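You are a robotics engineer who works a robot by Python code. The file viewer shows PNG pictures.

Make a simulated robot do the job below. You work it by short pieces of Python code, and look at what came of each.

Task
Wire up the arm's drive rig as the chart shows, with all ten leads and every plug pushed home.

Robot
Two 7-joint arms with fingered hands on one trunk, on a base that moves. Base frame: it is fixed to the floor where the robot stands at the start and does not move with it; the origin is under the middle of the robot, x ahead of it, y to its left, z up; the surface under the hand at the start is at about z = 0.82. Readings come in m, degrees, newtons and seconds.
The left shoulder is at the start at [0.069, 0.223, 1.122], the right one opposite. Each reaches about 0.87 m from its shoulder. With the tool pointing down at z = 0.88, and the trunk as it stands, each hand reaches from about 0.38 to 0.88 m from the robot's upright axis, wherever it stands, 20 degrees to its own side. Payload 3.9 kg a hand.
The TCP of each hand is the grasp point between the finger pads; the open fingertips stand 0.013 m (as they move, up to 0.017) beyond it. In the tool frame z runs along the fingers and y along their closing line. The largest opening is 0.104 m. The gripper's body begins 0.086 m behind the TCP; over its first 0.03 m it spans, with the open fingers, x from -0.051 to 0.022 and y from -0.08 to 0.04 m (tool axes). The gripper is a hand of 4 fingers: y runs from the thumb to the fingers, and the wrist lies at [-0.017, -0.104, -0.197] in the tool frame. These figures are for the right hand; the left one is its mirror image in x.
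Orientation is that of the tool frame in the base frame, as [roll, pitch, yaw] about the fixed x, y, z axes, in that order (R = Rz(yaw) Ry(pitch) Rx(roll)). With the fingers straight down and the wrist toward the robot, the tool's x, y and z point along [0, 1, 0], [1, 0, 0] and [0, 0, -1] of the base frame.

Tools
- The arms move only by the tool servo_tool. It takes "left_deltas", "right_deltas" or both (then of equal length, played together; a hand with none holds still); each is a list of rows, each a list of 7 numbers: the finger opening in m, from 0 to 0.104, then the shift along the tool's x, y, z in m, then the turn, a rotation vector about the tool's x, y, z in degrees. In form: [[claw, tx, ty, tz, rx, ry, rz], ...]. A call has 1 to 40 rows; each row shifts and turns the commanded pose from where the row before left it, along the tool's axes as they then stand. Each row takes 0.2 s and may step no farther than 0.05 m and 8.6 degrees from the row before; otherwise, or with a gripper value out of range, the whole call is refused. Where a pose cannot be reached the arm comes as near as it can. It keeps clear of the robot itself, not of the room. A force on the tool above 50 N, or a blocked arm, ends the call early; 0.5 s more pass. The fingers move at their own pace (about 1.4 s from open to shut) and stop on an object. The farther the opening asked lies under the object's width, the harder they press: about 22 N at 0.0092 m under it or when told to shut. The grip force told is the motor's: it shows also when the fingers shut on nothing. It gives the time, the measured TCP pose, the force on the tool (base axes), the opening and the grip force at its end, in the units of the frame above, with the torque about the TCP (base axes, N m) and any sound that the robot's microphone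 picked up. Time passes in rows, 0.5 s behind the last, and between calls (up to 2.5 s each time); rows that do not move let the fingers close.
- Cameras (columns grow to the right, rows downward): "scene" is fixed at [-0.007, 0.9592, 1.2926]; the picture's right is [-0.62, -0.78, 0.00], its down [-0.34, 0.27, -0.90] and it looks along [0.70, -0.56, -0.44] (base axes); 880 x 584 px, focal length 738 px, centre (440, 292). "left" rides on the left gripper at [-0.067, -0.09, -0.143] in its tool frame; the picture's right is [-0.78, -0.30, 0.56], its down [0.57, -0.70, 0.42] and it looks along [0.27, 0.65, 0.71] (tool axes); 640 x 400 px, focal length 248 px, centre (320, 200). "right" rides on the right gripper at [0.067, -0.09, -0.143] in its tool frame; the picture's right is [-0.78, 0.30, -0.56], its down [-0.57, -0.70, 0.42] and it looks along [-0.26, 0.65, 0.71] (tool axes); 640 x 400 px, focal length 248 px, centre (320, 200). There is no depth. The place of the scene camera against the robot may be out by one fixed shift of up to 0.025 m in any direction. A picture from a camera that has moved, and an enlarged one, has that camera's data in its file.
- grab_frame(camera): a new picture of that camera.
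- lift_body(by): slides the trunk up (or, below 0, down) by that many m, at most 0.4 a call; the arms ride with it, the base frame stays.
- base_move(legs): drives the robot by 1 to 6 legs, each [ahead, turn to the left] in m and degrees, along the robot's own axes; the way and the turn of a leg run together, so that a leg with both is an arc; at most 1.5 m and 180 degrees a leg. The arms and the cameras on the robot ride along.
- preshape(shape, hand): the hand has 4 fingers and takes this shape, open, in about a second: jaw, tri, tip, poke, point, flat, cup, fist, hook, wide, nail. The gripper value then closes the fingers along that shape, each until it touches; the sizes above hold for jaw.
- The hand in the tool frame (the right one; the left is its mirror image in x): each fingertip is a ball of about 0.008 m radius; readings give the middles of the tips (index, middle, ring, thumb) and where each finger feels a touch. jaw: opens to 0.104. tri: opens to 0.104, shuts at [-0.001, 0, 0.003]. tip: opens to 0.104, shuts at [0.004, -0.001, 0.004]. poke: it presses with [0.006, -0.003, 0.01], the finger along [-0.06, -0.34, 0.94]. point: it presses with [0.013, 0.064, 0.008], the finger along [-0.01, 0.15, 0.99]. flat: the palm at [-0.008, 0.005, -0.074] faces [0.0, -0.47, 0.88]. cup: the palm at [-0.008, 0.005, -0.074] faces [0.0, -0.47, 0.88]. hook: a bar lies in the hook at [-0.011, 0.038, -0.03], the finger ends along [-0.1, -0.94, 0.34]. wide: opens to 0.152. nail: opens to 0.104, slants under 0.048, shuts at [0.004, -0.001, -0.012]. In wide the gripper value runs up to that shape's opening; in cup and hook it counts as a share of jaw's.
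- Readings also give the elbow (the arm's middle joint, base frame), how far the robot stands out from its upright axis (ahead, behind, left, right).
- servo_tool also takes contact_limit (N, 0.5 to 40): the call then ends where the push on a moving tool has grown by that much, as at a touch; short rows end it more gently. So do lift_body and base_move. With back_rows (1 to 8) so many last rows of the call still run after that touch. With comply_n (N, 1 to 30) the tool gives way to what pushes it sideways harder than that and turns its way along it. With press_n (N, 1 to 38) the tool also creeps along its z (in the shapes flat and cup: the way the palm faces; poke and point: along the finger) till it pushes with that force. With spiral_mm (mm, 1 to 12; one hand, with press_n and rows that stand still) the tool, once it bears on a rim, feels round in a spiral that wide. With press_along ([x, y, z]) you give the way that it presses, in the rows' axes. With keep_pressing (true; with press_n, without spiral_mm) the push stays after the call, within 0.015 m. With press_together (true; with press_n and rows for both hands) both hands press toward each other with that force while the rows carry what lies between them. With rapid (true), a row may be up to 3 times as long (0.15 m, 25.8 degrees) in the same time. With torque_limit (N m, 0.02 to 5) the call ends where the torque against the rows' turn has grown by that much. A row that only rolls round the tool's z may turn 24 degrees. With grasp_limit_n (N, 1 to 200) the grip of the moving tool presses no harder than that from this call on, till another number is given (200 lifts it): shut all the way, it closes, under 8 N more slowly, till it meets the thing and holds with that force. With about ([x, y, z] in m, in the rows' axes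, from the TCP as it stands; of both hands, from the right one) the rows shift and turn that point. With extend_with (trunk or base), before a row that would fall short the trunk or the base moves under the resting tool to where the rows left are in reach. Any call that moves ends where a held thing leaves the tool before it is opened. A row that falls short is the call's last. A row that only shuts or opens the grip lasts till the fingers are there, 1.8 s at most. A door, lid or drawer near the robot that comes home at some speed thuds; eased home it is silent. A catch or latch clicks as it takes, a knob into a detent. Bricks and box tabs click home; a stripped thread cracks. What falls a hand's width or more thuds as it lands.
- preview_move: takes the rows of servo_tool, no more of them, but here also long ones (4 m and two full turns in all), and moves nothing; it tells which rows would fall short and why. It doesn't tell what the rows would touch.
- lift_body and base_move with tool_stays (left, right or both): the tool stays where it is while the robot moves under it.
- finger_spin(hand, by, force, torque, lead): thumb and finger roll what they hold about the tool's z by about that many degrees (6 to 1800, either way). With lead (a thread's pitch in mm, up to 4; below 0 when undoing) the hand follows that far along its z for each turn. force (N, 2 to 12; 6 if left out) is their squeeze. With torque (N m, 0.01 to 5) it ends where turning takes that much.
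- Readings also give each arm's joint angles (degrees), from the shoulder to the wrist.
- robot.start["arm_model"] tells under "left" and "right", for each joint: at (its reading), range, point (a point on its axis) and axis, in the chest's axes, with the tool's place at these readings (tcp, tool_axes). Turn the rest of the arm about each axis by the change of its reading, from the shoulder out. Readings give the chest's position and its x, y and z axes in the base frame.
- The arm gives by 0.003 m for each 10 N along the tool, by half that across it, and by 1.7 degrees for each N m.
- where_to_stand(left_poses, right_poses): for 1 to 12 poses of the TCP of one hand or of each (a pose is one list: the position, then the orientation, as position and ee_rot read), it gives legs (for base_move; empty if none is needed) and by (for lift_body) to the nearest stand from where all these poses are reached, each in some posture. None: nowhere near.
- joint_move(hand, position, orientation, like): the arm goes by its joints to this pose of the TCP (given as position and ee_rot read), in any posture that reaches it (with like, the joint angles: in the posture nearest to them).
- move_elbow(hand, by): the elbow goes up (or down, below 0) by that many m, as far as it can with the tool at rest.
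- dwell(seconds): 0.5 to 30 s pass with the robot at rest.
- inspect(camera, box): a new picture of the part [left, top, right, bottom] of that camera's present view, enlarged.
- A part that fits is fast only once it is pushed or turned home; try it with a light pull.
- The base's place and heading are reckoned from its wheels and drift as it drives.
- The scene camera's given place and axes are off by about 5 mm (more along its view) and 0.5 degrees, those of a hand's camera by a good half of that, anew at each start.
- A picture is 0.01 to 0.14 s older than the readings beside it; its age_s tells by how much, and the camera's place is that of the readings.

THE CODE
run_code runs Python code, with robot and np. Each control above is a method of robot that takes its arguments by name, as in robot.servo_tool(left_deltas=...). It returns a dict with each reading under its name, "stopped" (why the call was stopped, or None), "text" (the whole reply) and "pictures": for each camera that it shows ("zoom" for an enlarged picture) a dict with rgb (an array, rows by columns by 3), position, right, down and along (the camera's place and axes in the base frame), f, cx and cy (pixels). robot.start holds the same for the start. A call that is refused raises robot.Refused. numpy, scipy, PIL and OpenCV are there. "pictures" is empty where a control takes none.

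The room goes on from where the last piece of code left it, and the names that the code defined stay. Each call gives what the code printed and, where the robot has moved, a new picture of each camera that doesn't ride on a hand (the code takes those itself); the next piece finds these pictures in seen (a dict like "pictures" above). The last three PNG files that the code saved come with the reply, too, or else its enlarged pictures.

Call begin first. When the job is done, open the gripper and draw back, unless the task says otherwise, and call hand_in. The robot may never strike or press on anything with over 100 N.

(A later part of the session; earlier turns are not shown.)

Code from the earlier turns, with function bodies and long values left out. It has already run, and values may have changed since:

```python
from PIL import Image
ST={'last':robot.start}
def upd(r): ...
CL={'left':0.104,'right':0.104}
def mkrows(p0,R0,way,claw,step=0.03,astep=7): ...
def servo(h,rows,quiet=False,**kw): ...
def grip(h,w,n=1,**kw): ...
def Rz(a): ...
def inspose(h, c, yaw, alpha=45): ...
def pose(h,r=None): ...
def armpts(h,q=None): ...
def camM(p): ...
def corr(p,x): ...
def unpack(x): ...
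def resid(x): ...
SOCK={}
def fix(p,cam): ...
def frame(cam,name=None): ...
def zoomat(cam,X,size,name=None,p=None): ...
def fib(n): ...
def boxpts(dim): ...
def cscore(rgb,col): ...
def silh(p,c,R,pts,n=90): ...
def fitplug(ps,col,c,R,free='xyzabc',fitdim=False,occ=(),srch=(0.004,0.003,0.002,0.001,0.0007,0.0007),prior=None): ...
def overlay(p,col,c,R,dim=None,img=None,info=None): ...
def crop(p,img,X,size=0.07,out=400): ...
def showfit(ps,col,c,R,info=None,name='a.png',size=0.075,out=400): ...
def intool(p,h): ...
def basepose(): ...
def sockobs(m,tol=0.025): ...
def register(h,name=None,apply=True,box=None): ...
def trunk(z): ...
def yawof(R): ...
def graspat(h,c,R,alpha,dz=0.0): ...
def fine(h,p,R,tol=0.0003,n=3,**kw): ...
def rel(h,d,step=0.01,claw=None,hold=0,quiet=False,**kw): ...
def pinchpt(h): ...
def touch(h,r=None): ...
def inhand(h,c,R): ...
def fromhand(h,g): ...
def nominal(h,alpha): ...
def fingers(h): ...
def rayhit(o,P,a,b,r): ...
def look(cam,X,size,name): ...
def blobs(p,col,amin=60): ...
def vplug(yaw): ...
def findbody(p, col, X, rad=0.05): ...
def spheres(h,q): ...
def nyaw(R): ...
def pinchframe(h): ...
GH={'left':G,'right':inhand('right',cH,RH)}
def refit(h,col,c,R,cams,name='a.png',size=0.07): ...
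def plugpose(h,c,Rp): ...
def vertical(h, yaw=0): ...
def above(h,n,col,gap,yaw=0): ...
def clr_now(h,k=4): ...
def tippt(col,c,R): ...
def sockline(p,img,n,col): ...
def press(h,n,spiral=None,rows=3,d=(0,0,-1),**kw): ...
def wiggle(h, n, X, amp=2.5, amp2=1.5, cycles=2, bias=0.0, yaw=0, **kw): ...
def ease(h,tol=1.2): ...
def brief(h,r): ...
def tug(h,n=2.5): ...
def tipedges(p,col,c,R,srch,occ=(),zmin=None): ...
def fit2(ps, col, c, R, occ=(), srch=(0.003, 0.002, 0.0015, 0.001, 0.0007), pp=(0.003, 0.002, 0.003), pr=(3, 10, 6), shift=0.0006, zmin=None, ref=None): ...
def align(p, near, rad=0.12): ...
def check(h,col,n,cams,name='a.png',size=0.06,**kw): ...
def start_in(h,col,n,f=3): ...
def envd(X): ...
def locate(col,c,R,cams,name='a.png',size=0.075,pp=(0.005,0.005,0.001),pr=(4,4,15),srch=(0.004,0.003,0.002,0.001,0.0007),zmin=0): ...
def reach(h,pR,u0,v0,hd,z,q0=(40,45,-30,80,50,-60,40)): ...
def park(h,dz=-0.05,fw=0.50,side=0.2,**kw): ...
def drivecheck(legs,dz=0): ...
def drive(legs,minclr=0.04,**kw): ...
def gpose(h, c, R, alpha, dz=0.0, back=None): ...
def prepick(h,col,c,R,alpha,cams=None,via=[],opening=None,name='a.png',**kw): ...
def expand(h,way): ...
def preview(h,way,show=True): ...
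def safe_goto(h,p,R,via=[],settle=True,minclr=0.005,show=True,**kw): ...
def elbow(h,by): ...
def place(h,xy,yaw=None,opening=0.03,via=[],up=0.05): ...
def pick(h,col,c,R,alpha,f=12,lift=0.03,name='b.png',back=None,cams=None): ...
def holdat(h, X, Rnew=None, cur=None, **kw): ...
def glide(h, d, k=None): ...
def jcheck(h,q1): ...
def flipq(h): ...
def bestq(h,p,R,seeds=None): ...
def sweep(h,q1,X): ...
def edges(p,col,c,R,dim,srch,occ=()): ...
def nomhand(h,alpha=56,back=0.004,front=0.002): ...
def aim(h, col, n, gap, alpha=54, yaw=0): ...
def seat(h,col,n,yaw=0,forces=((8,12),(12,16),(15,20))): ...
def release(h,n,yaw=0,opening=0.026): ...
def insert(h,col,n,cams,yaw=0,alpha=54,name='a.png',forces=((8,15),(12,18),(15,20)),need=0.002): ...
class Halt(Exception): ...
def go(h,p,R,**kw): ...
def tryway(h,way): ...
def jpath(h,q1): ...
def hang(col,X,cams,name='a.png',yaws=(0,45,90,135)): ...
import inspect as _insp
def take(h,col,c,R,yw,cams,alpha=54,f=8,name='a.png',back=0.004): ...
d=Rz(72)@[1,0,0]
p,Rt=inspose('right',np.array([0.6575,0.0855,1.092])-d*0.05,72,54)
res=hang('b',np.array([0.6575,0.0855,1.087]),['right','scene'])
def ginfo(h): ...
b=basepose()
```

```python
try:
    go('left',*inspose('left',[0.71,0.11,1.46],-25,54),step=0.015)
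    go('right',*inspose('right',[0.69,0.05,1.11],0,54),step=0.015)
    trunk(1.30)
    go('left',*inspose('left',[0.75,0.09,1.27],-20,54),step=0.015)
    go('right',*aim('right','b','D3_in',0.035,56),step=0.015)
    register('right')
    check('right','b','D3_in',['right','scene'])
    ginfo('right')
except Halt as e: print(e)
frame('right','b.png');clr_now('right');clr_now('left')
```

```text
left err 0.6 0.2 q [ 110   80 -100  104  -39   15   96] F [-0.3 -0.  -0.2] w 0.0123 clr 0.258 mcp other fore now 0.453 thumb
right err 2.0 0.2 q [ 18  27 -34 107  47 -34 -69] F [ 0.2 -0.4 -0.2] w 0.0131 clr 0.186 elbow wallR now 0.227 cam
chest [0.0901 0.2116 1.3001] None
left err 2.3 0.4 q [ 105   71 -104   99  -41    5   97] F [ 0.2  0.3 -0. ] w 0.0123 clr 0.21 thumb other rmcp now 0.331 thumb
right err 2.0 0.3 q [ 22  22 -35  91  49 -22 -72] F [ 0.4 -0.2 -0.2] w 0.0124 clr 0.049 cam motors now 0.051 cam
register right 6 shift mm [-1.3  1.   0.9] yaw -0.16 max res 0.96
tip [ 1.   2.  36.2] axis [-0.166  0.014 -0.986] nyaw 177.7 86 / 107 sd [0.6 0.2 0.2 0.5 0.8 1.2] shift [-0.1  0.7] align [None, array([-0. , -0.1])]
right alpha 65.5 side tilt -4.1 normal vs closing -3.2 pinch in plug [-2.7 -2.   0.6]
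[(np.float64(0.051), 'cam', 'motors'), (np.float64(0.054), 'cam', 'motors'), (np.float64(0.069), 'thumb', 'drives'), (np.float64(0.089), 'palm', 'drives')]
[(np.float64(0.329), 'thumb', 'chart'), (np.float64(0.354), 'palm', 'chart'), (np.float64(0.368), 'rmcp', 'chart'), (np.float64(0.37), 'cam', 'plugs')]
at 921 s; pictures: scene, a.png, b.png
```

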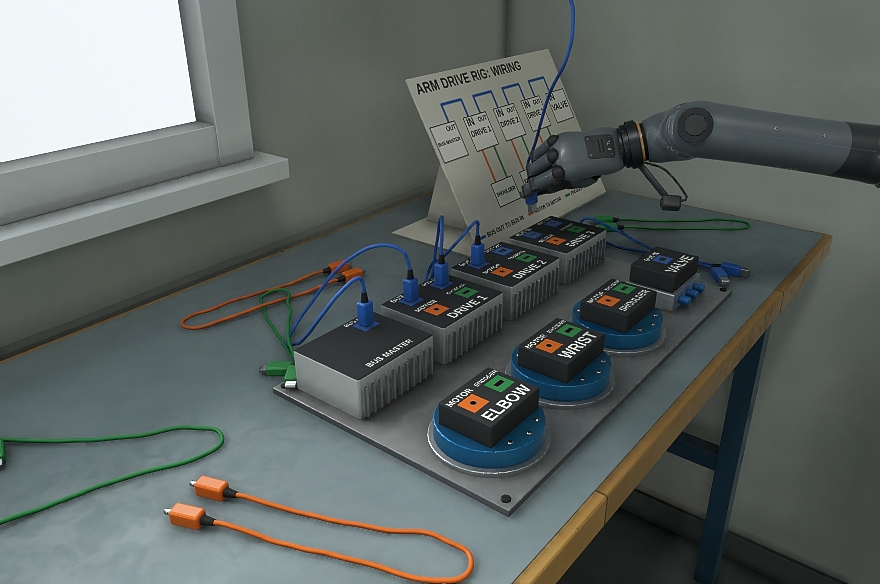

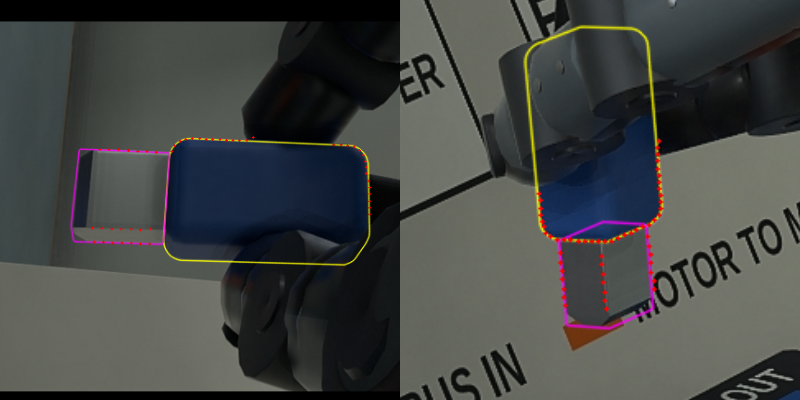

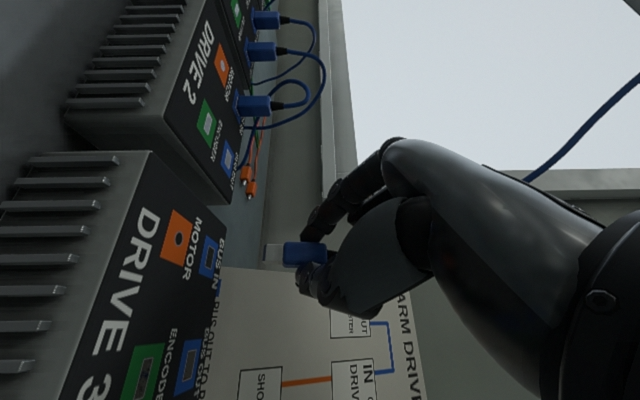

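```python
out=insert('right','b','D3_in',['right','scene'],alpha=54)
print(out)
```

```text
right err 1.8 0.2 q [ 25  25 -39  88  58 -20 -77] F [-0.1 -0.2  0.2] w 0.0124 clr 0.033 cam motors now 0.033 cam
tip [-0.2  0.2 10. ] axis [-0.189 -0.    -0.982] nyaw 179.4 96 / 107 sd [0.6 0.3 0.1 0.6 0.8 1.2] shift [-0.1 -0.2] align [array([-0. ,  1.6]), array([-0. , -0.1])]
tip [-0.9 -1.2  2. ] axis [-0.193 -0.005 -0.981] nyaw 179.6 94 / 109 sd [0.6 0.2 0.2 0.5 0.8 1.2] shift [0.  0.7] align [None, array([-0.1, -0.1])]
[(np.float64(0.022), 'cam', 'motors'), (np.float64(0.024), 'cam', 'motors')]
right p [0.7381 0.0353 0.9124] F [1.1 0.2 2.3] w 0.0123 g 8.4 i--t stop  {}
moved mm [-4.1  2.  -4.9] planned [-5.1  1.   0. ]
tip [ 0.1 -0.4 -3.4] axis [-0.009 -0.04  -0.999] nyaw -179.2 96 / 105 sd [0.5 0.2 0.1 0.4 0.6 1. ] shift [0.  0.5] align [None, array([-0.1, -0. ])]
right p [0.7368 0.0351 0.9055] F [-0.4  1.4  7.4] w 0.0091 g 14.5 i--t stop  {}
moved mm [-1.3 -0.2 -6.9] tips [0.0075, 0.0102, 0.0037] [-0.0045, -0.0136, 0.0022] t 931.8
[(np.float64(0.006), 'cam', 'motors'), (np.float64(0.009), 'cam', 'motors')]
right p [0.7361 0.0355 0.9019] F [-2.5  0.5 11.8] w 0.0064 g 18.4 i--t stop  {}
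moved mm [-0.7  0.5 -3.6] tips [0.0077, 0.0098, 0.0047] [-0.007, -0.0123, 0.0004] t 936.5
[(np.float64(0.002), 'cam', 'motors'), (np.float64(0.005), 'cam', 'motors')]
right p [0.7359 0.0351 0.8993] F [-2.6  0.2 14.7] w 0.0059 g 19.4 i--t stop  {}
moved mm [-0.2 -0.5 -2.6] tips [0.0084, 0.0089, 0.0044] [-0.0078, -0.0104, 0.0009] t 941.3
[(np.float64(0.001), 'cam', 'motors'), (np.float64(0.003), 'cam', 'motors')]
None
at 941 s; pictures: scene, a.png
```

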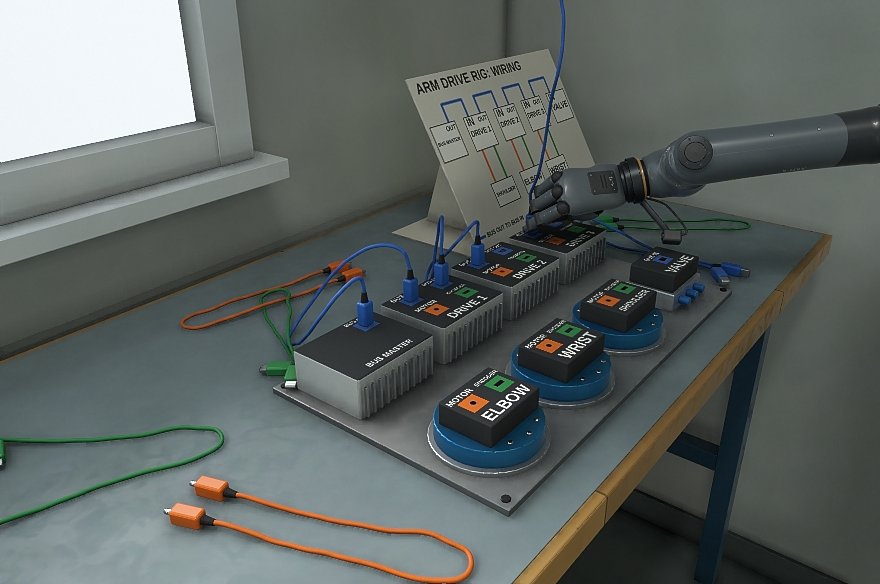

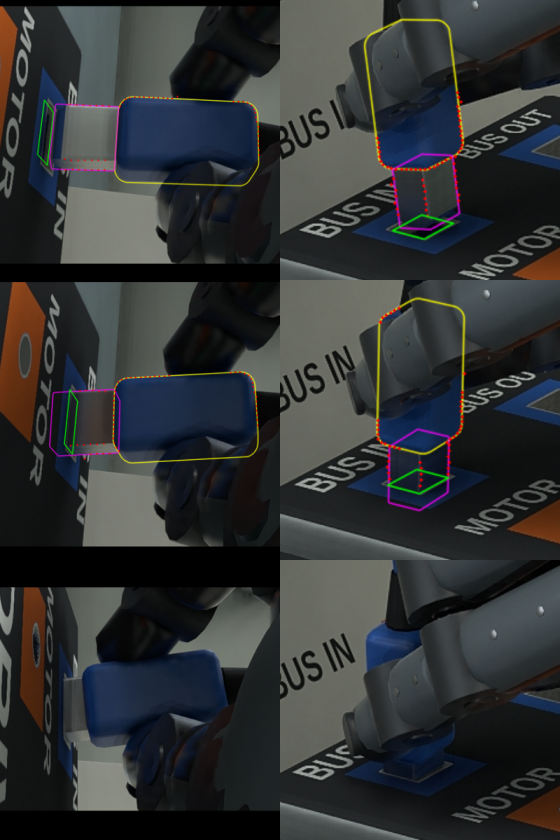

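```python
ease('right');grip('right',0.028,2,quiet=True)
p,Rt=inspose('right',SOCK['D3_in']+[-0.002,0,0.042],0,54)
safe_goto('right',p,Rt,step=0.005,minclr=-0.005)
c,R,info=locate('b',SOCK['D3_in']+[0,0.001,0.0185],vplug(180),['right','scene'],'a.png',size=0.06,pp=(0.002,0.002,0.003),pr=(5,8,8))
print((tippt('b',c,R)-SOCK['D3_in'])*1000,R[:,0])
```

```text
eased F [-0.4  1.9 -0.2] [0.7368 0.0345 0.9017]
right err 2.5 0.4 q [ 31  34 -49  89  64 -16 -75] F [-0.2 -0.  -0. ] w 0.0286 clr 0.038 cam motors now 0.037 cam
plug [0.7385 0.0352 0.9   ] yaw -118.2 pitch/roll [-84.9   4.3] 122 / 154 sd [0.5 0.2 0.2 0.4 0.5 1. ]
[-0.1444  0.0282 -8.0735] [-0.0418 -0.078  -0.9961]
at 948 s; pictures: scene, a.png
```

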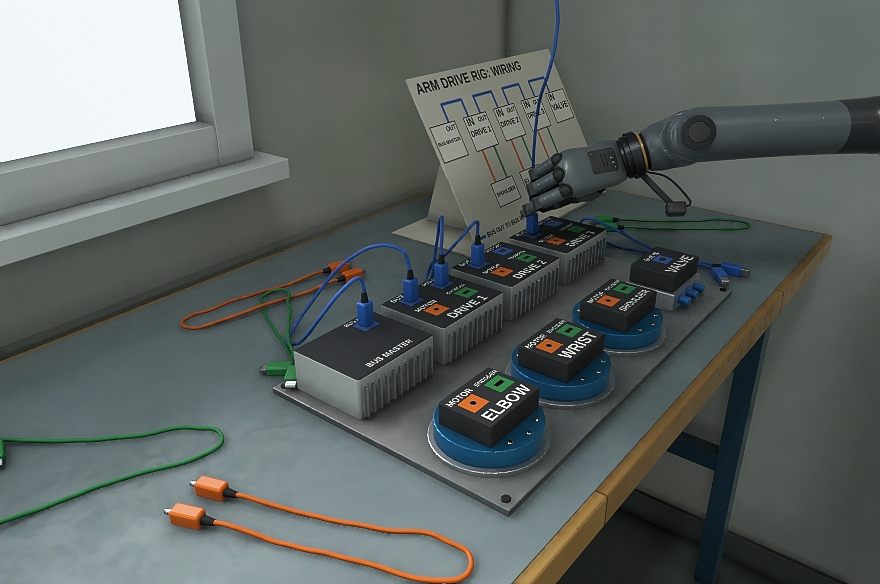

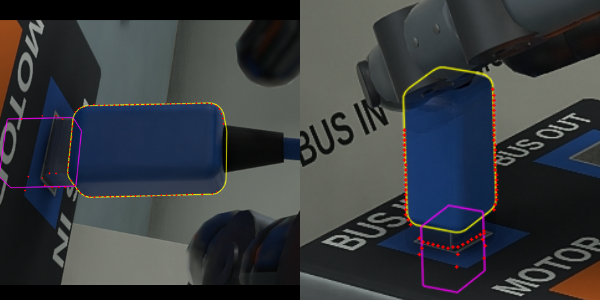

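```python
def shoulder(h,col,n,top,yaw=0,alpha=52,g=8,forces=(8,12,16),amp=0.0012):
    # fingertips round the boot, bearing on the top of the body
    p,Rt=inspose(h,[(top[0]+SOCK[n][0])/2,(top[1]+SOCK[n][1])/2,top[2]+0.0105],yaw,alpha)
    if not safe_goto(h,p,Rt,step=0.005,minclr=-0.02,claw=0.026): return None
    fine(h,p,Rt,tol=0.0006,n=2)
    r=grip(h,0,2,grasp_limit_n=g);i,t=pinchpt(h);print('pinch',(((i+t)/2-SOCK[n])*1000).round(1))
    for f in forces:
        p0,R0=pose(h);i,t=pinchpt(h);e=SOCK[n]-(i+t)/2;e[2]=0
        way=[(p0+e*s,R0) for s in (0.5,1,1,1,1,1)]+[(p0+e+amp*np.array([np.sin(a),np.cos(a),0]),R0) for a in np.linspace(0,2*np.pi,9)]+[(p0+e,R0)]*3
        r=servo(h,mkrows(p0,R0,way,CL[h]),press_n=f,press_along=[float(x) for x in R0.T@[0,0,-1.]],grasp_limit_n=max(g,f))
        i,t=pinchpt(h);print('f',f,'index',((i-SOCK[n])*1000).round(1),'thumb',((t-SOCK[n])*1000).round(1))
        if 'heard' in r or r['stopped']: break
    return r
def view(n,cams,name='a.png',size=0.06,dz=0.016):
    X=SOCK[n]+[0,0,dz];Image.fromarray(np.hstack([crop(p,p['rgb'],X,size,400) for p in (zoomat(k,X,147 if k=='scene' else 110) for k in cams)])).save(name)
r=shoulder('right','b','D3_in',c-R[:,0]*0.015)
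view('D3_in',['right','scene'])
```

```text
right err 2.4 0.4 q [ 30  33 -47  90  60 -19 -71] F [-0.1 -0.   0.1] w 0.0268 clr 0.048 cam motors now 0.048 cam
right p [0.7365 0.0354 0.9293] F [-0.4  0.   0.1] w 0.0012 g 3.0 i--t stop  {}
pinch [-0.   2.2 44.1]
right p [0.7369 0.0346 0.9265] F [-2.5  1.1  7.9] w 0.0003 g 4.4 i--t stop  {}
f 8 index [ 0.2 10.3 40.3] thumb [ 0.7 -6.3 44.8]
right p [0.736  0.0325 0.9248] F [-2.3  1.9 11.6] w 0.0005 g 5.3 i--t stop  {}
f 12 index [-0.9  9.7 38.6] thumb [-0.4 -7.1 43.6]
right p [0.7373 0.0305 0.9219] F [-4.4  1.1 16.3] w 0.0004 g 5.2 i--t stop  {'heard': 'snap'}
f 16 index [ 0.4  7.8 35.7] thumb [  0.9 -10.2  40.2]
at 964 s; pictures: scene, a.png
```

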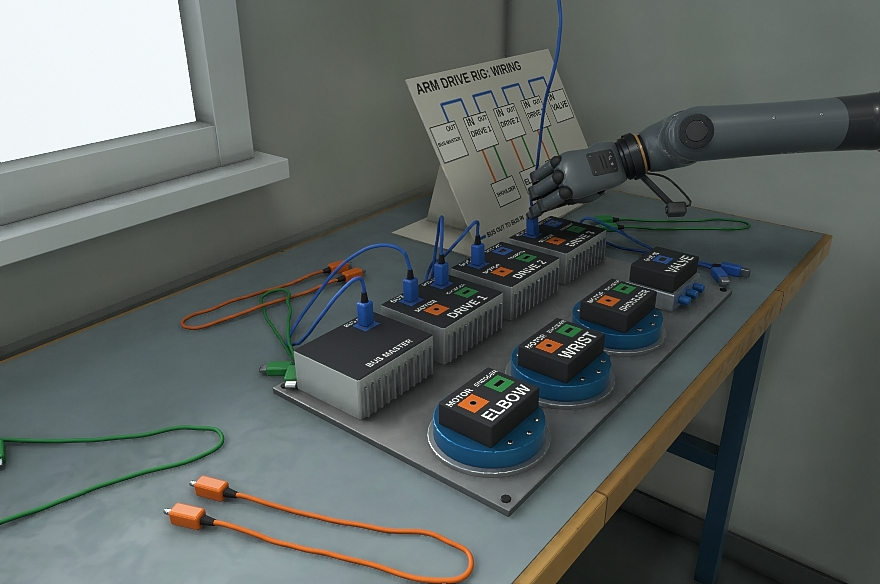

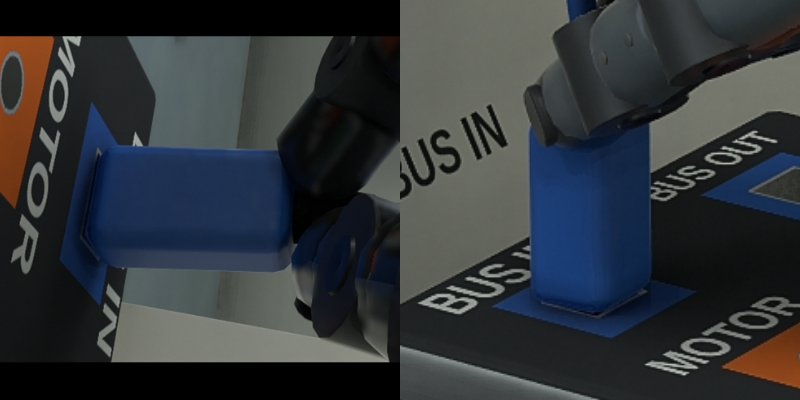

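```python
release('right','D3_in')
try:
    go('right',*inspose('right',[0.68,-0.07,1.01],25,50),step=0.015)
    go('left',*inspose('left',[0.85,0.14,1.12],-10,54),step=0.015)
    go('left',*inspose('left',[0.87,0.14,1.02],-5,54),step=0.015)
except Halt as e: print(e)
frame('right','b.png');frame('left','c.png');clr_now('right');clr_now('left');print(armpts('left'))
```

```text
eased F [-2.4  2.6  1. ] [0.7362 0.0303 0.9225]
right p [0.677  0.0316 0.9976] F [ 0.9  0.6 -0.3] w 0.0268 g 0.0  stop  {}
right err 2.2 0.2 q [  34   49  -29   88  116  -58 -118] F [ 0.2  0.1 -0.1] w 0.0268 clr 0.105 elbow wallR now 0.148 elbow
left err 2.4 0.4 q [ 72  62 -85  82 -45  -1  83] F [-0.5  0.1 -0.5] w 0.0123 clr 0.202 fore plugs now 0.203 cam
left err 2.0 0.5 q [ 55  48 -71  67 -50  -2  73] F [-0.   0.1 -0.1] w 0.0123 clr 0.097 fore plugs now 0.104 cam
[(np.float64(0.148), 'elbow', 'wallR'), (np.float64(0.151), 'thumb', 'drives'), (np.float64(0.169), 'palm', 'drives'), (np.float64(0.176), 'mcp', 'motors')]
[(np.float64(0.104), 'cam', 'plugs'), (np.float64(0.104), 'cam', 'plugs'), (np.float64(0.11), 'fore', 'plugs'), (np.float64(0.135), 'thumb', 'plugs')]
[[0.197  0.3415 1.2986]
 [0.2296 0.4023 1.3071]
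 [0.3025 0.4403 1.2795]
 [0.4838 0.5021 1.2077]
 [0.5756 0.4526 1.164 ]
 [0.7161 0.2614 1.1297]
 [0.7538 0.2258 1.1115]]
at 980 s; pictures: scene, b.png, c.png
```

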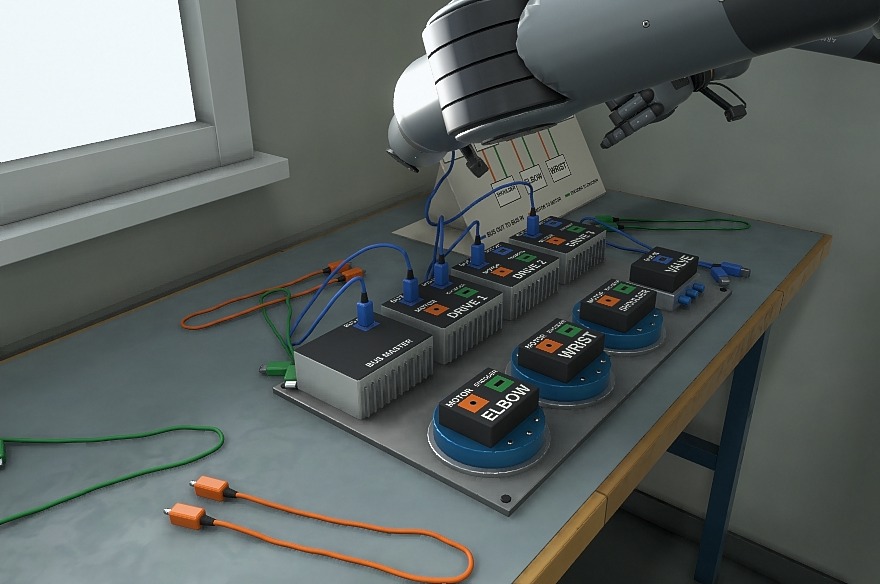

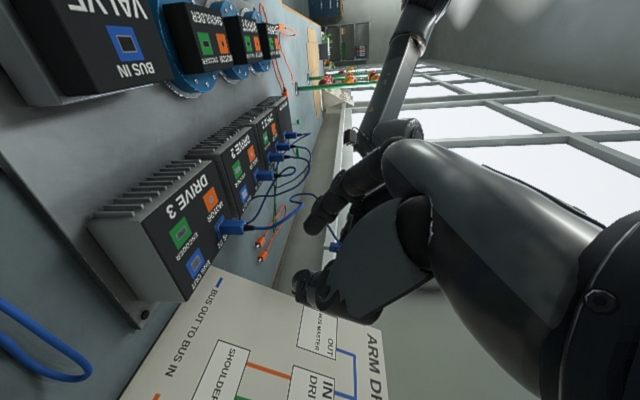

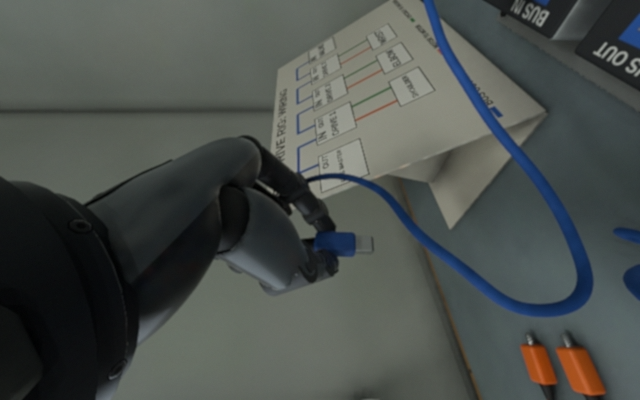

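```python
try:
    go('left',*inspose('left',[0.735,0.113,1.02],0,54),step=0.012)
    go('left',*aim('left','b','D2_out',0.03,54),step=0.01)
    register('left')
    check('left','b','D2_out',['left','right'])
    ginfo('left')
except Halt as e: print(e)
frame('right','b.png');frame('left','c.png');clr_now('right');clr_now('left');print(armpts('left')[3])
```

```text
left err 1.7 0.3 q [  73   57 -104  103  -26  -40   69] F [-0.2 -0.1  0.2] w 0.0123 clr 0.103 fore plugs now 0.117 thumb
left err 2.7 0.4 q [  61   49 -100   90  -43  -40   84] F [-0.2  0.4 -0.4] w 0.0123 clr 0.048 thumb plugs now 0.048 thumb
register left 5 shift mm [ 1.3 -0.4 -0.3] yaw 0.4 max res 0.88
tip [-1.2 -0.4 29.8] axis [-0.082 -0.005 -0.997] nyaw 178.8 103 / 118 sd [0.5 0.2 0.1 0.5 0.7 1. ] shift [ 0.6 -0.2] align [None, array([-0.1, -0.7])]
left alpha 58.9 side tilt -5.5 normal vs closing -2.1 pinch in plug [-5.5  2.   1. ]
[(np.float64(0.15), 'elbow', 'wallR'), (np.float64(0.151), 'thumb', 'drives'), (np.float64(0.169), 'palm', 'drives'), (np.float64(0.175), 'mcp', 'motors')]
[(np.float64(0.049), 'thumb', 'plugs'), (np.float64(0.051), 'cam', 'motors'), (np.float64(0.054), 'cam', 'motors'), (np.float64(0.065), 'fore', 'motors')]
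[0.4893 0.5055 1.222 ]
at 989 s; pictures: scene, a.png, b.png, c.png
```

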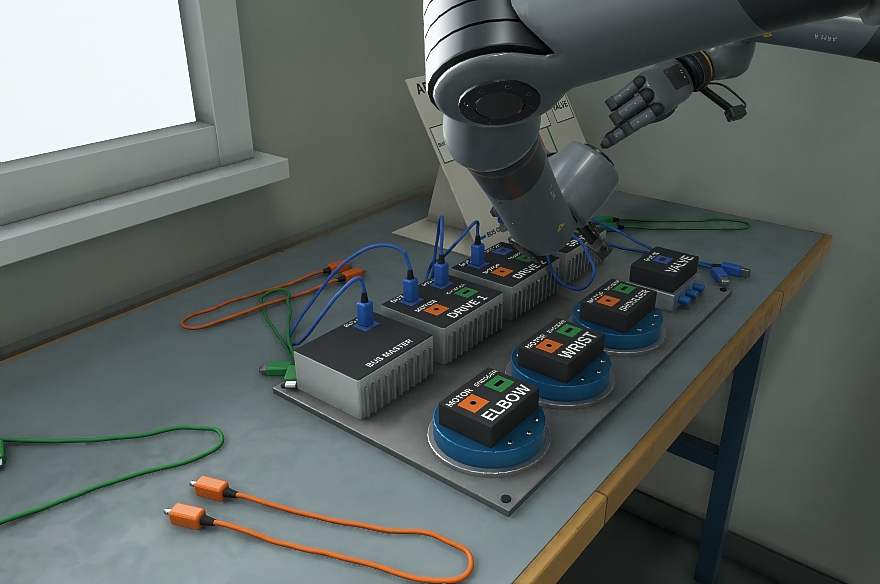

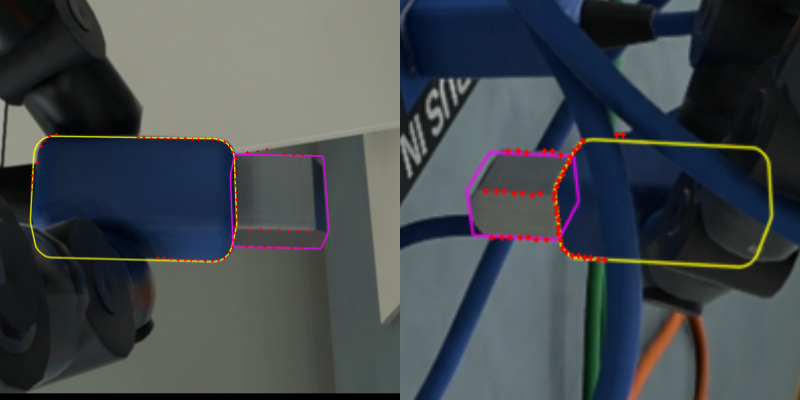

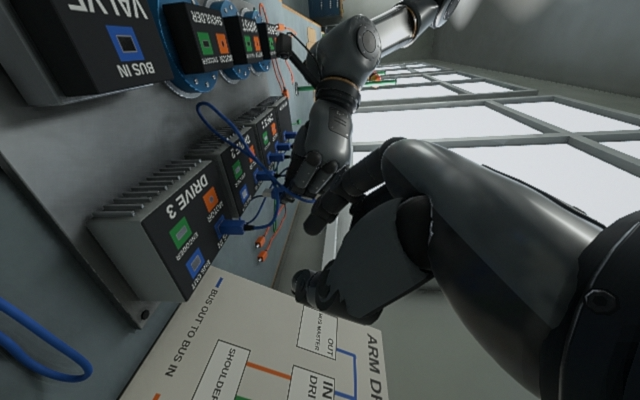

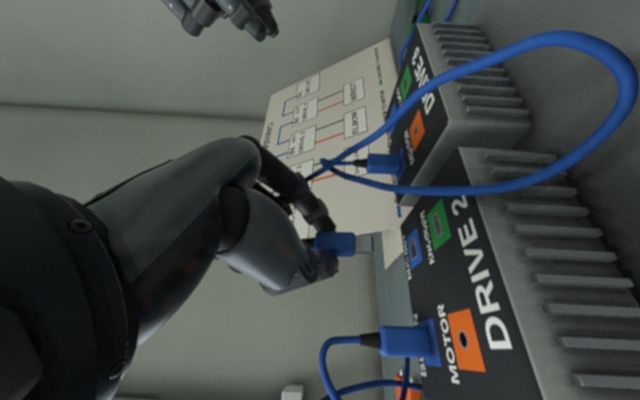

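```python
try:
    go('left',*inspose('left',[0.74,0.113,1.05],0,54),step=0.012)
    go('left',*inspose('left',[0.80,0.13,1.24],-10,54),step=0.012)
    frame('right','b.png')
    go('left',*inspose('left',[0.89,0.13,1.10],0,54),step=0.012)
    go('left',*inspose('left',[0.88,0.115,0.975],5,50),step=0.01)
except Halt as e: print(e)
frame('right','a.png');frame('left','c.png');clr_now('left');print(armpts('left')[3])
```

```text
left err 1.7 0.5 q [  74   59 -102  106  -22  -39   66] F [ 0.1 -0.   0.2] w 0.0123 clr 0.077 thumb plugs now 0.144 thumb
left err 1.5 0.4 q [ 100   72 -107  103    3  -10   53] F [-0.2 -0.1 -0.1] w 0.0123 clr 0.133 mcp other rmcp now 0.293 thumb
left err 2.9 0.1 q [ 73  52 -89  75 -13 -14  56] F [ 0.3  0.5 -0.6] w 0.0123 clr 0.16 rmcp chart now 0.158 rmcp
left err 1.6 0.3 q [ 60  38 -82  61 -25 -16  61] F [-0.1 -0.1 -0.4] w 0.0123 clr 0.057 fore plugs now 0.071 cam
[(np.float64(0.071), 'cam', 'plugs'), (np.float64(0.071), 'fore', 'plugs'), (np.float64(0.076), 'cam', 'plugs'), (np.float64(0.099), 'rmcp', 'chart')]
[0.4941 0.4524 1.2032]
at 1004 s; pictures: scene, b.png, a.png, c.png
```

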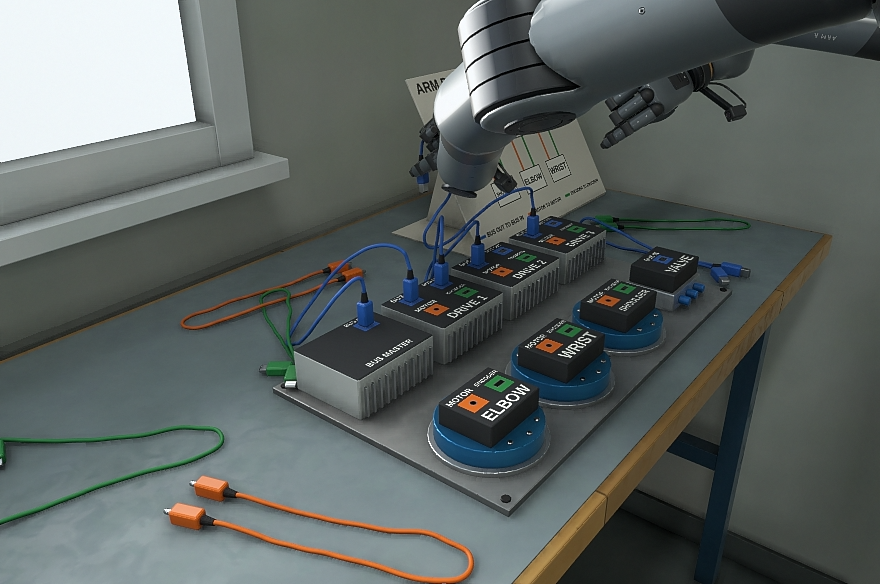

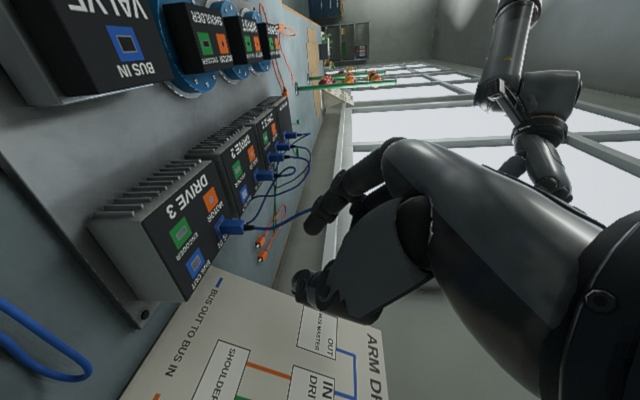

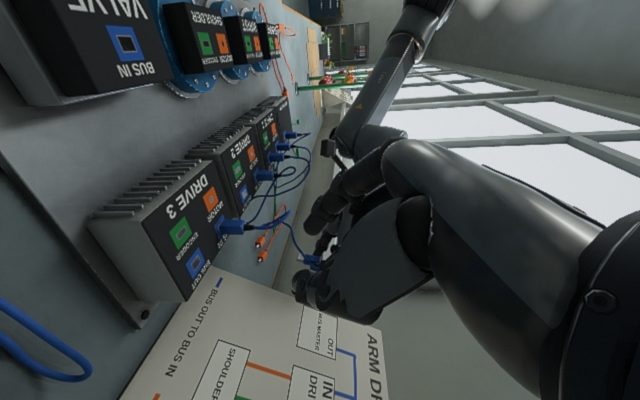

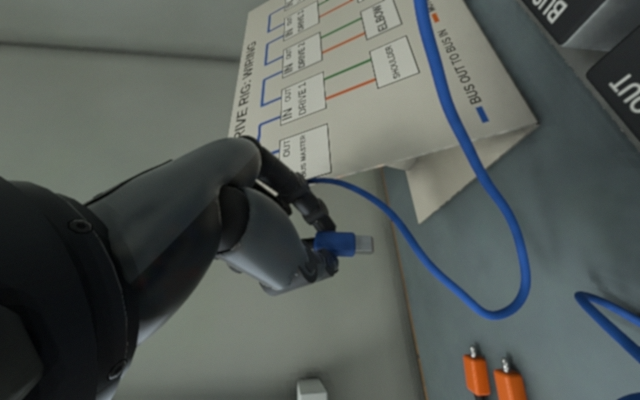

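```python
try:
    go('left',*inspose('left',[0.82,0.113,0.958],3,52),step=0.006)
    frame('left','b.png')
    go('left',*aim('left','b','D2_out',0.028,54),step=0.006)
    check('left','b','D2_out',['left','right'])
    ginfo('left')
except Halt as e: print(e)
frame('left','c.png');clr_now('left')
```

```text
left err 2.2 0.6 q [ 54  43 -82  75 -29 -25  60] F [ 0.1 -0.2 -0.3] w 0.0123 clr 0.056 fore plugs now 0.057 thumb
left err 2.3 0.5 q [ 44  46 -80  88 -44 -34  66] F [ 0.1  0.4 -0.1] w 0.0123 clr 0.039 fore motors now 0.05 thumb
tip [ 0.1 -1.6 28.5] axis [-0.084  0.019 -0.996] nyaw 178.3 112 / 131 sd [0.5 0.2 0.1 0.5 0.7 1. ] shift [-0.2  0.1] align [None, array([-0.2, -0.6])]
left alpha 59.1 side tilt -6.1 normal vs closing -3.6 pinch in plug [-5.5  0.4  3.1]
[(np.float64(0.05), 'cam', 'motors'), (np.float64(0.05), 'thumb', 'plugs'), (np.float64(0.052), 'cam', 'motors'), (np.float64(0.054), 'fore', 'motors')]
at 1015 s; pictures: scene, b.png, a.png, c.png
```

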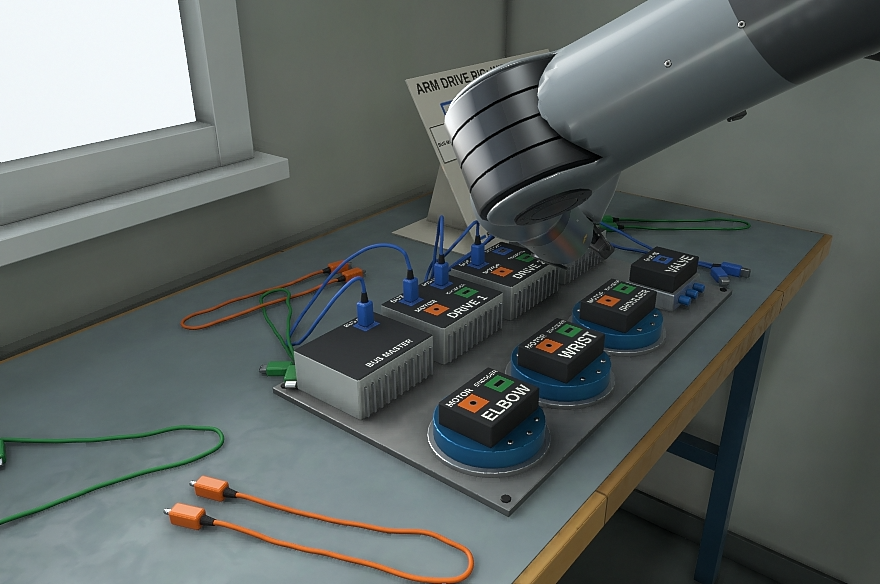

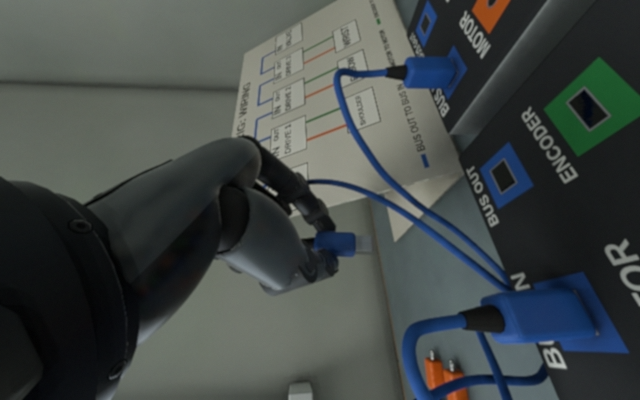

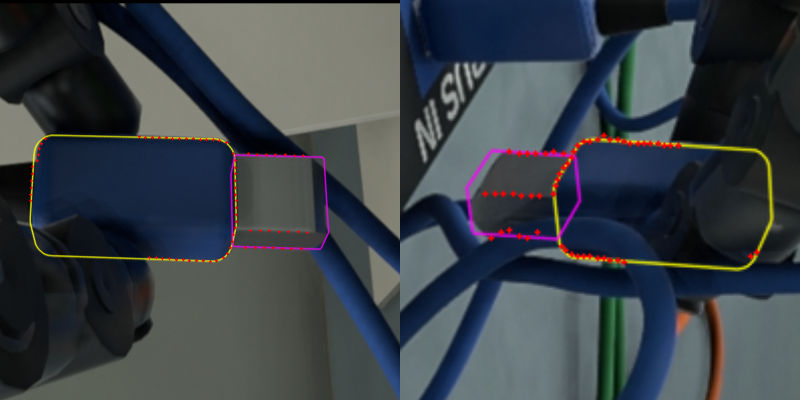

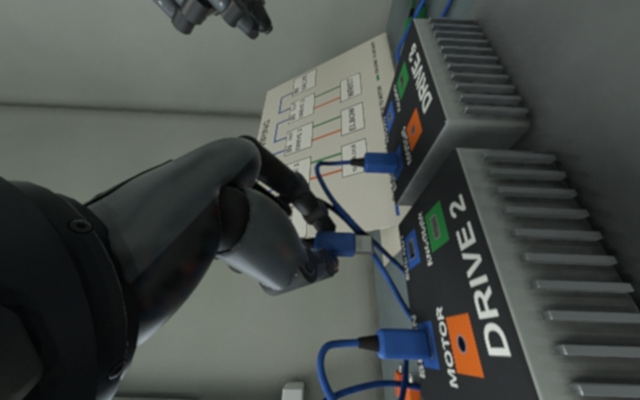

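```python
elbow('left',0.06)
out=insert('left','b','D2_out',['left','right'],alpha=54,forces=((8,15),(12,18)))
print(out)
```

```text
elbow [0.4885 0.4984 1.2217] [  61   48 -100   88  -42  -41   82] None
left err 1.3 0.7 q [ 58  46 -99  86 -44 -42  85] F [-0.3  0.1 -0.1] w 0.0123 clr 0.033 fore motors now 0.033 cam
tip [ 1.4  0.1 12. ] axis [-0.054 -0.019 -0.998] nyaw -179.6 106 / 122 sd [0.5 0.2 0.1 0.5 0.7 1. ] shift [ 0.1 -0. ] align [array([ 0.6, -1.7]), array([-0.2, -0.8])]
tip [-2.2 -1.1  3.3] axis [-0.055  0.013 -0.998] nyaw -179.9 93 / 128 sd [0.6 0.2 0.1 0.7 0.7 1.1] shift [0.2 0.2] align [None, array([-0.1, -0.8])]
[(np.float64(0.027), 'cam', 'motors'), (np.float64(0.029), 'cam', 'motors')]
left p [0.7367 0.1132 0.9149] F [ 0.3 -0.9  2.6] w 0.0124 g 8.2 i--t stop  {}
moved mm [ 0.8  0.4 -7.8] planned [0.5 1.5 0. ]
tip [-0.5 -1.5 -3.5] axis [-0.01  -0.023 -1.   ] nyaw 179.4 94 / 112 sd [0.6 0.2 0.1 0.7 0.9 1.1] shift [1.3 0.1] align [None, array([-0.2, -0.7])]
left p [0.7368 0.1125 0.9082] F [-0.2 -1.   7.4] w 0.0107 g 14.6 i--t stop  {}
moved mm [ 0.1 -0.6 -6.7] tips [-0.0081, 0.0114, 0.0038] [0.0022, -0.0137, 0.0019] t 1029.4
[(np.float64(0.013), 'cam', 'motors'), (np.float64(0.016), 'cam', 'motors')]
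left p [0.7348 0.1122 0.9024] F [-1.  -0.5 11.4] w 0.0096 g 18.4 i--t stop  {'heard': 'snap'}
moved mm [-1.9 -0.3 -5.8] tips [-0.0081, 0.0114, 0.0038] [0.0042, -0.0123, 0.0022] t 1034.2
[(np.float64(0.006), 'cam', 'motors'), (np.float64(0.008), 'cam', 'motors')]
snap
at 1034 s; pictures: scene, a.png
```

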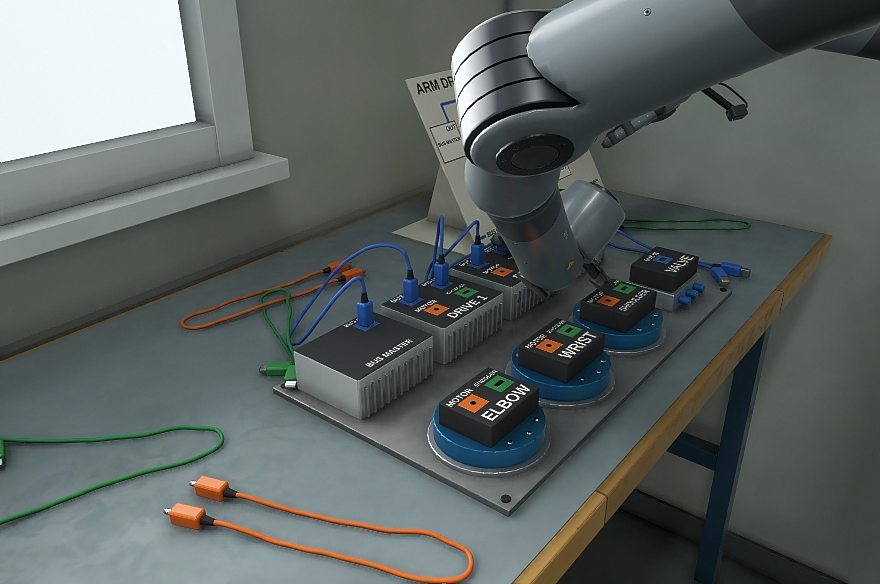

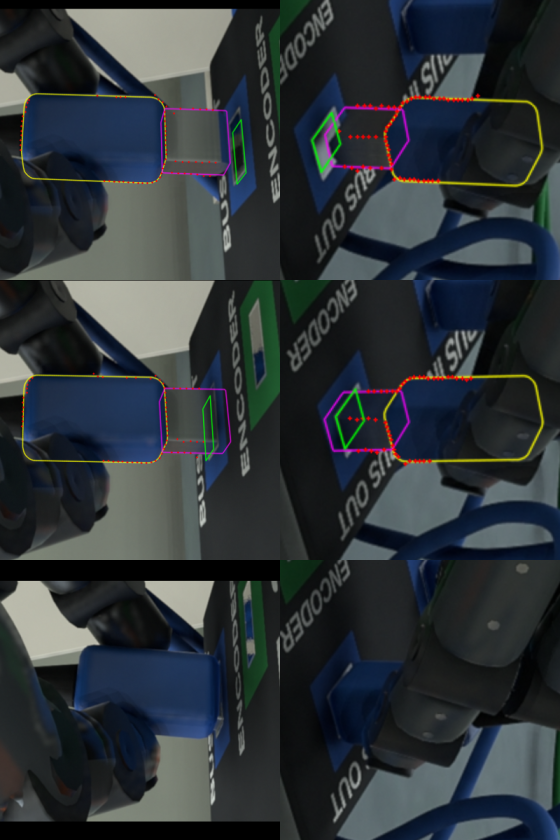

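```python
release('left','D2_out')
try:
    go('left',*inspose('left',[0.62,0.25,1.15],-20,54),step=0.02)
except Halt as e: print(e)
look('scene',[0.55,-0.15,0.83],300,'a.png')
frame('right','b.png');frame('left','c.png')
```

```text
eased F [-0.3 -2.8  0.9] [0.7361 0.1125 0.9034]
left p [0.6758 0.1141 0.9791] F [ 0.  -0.8  0.2] w 0.0261 g 0.1  stop  {}
left err 1.8 0.3 q [ -2  94 -17 130 -46   4  71] F [ 0.  -0.2  0. ] w 0.0261 clr 0.106 fore motors now 0.266 cam
at 1046 s; pictures: scene, a.png, b.png, c.png
```

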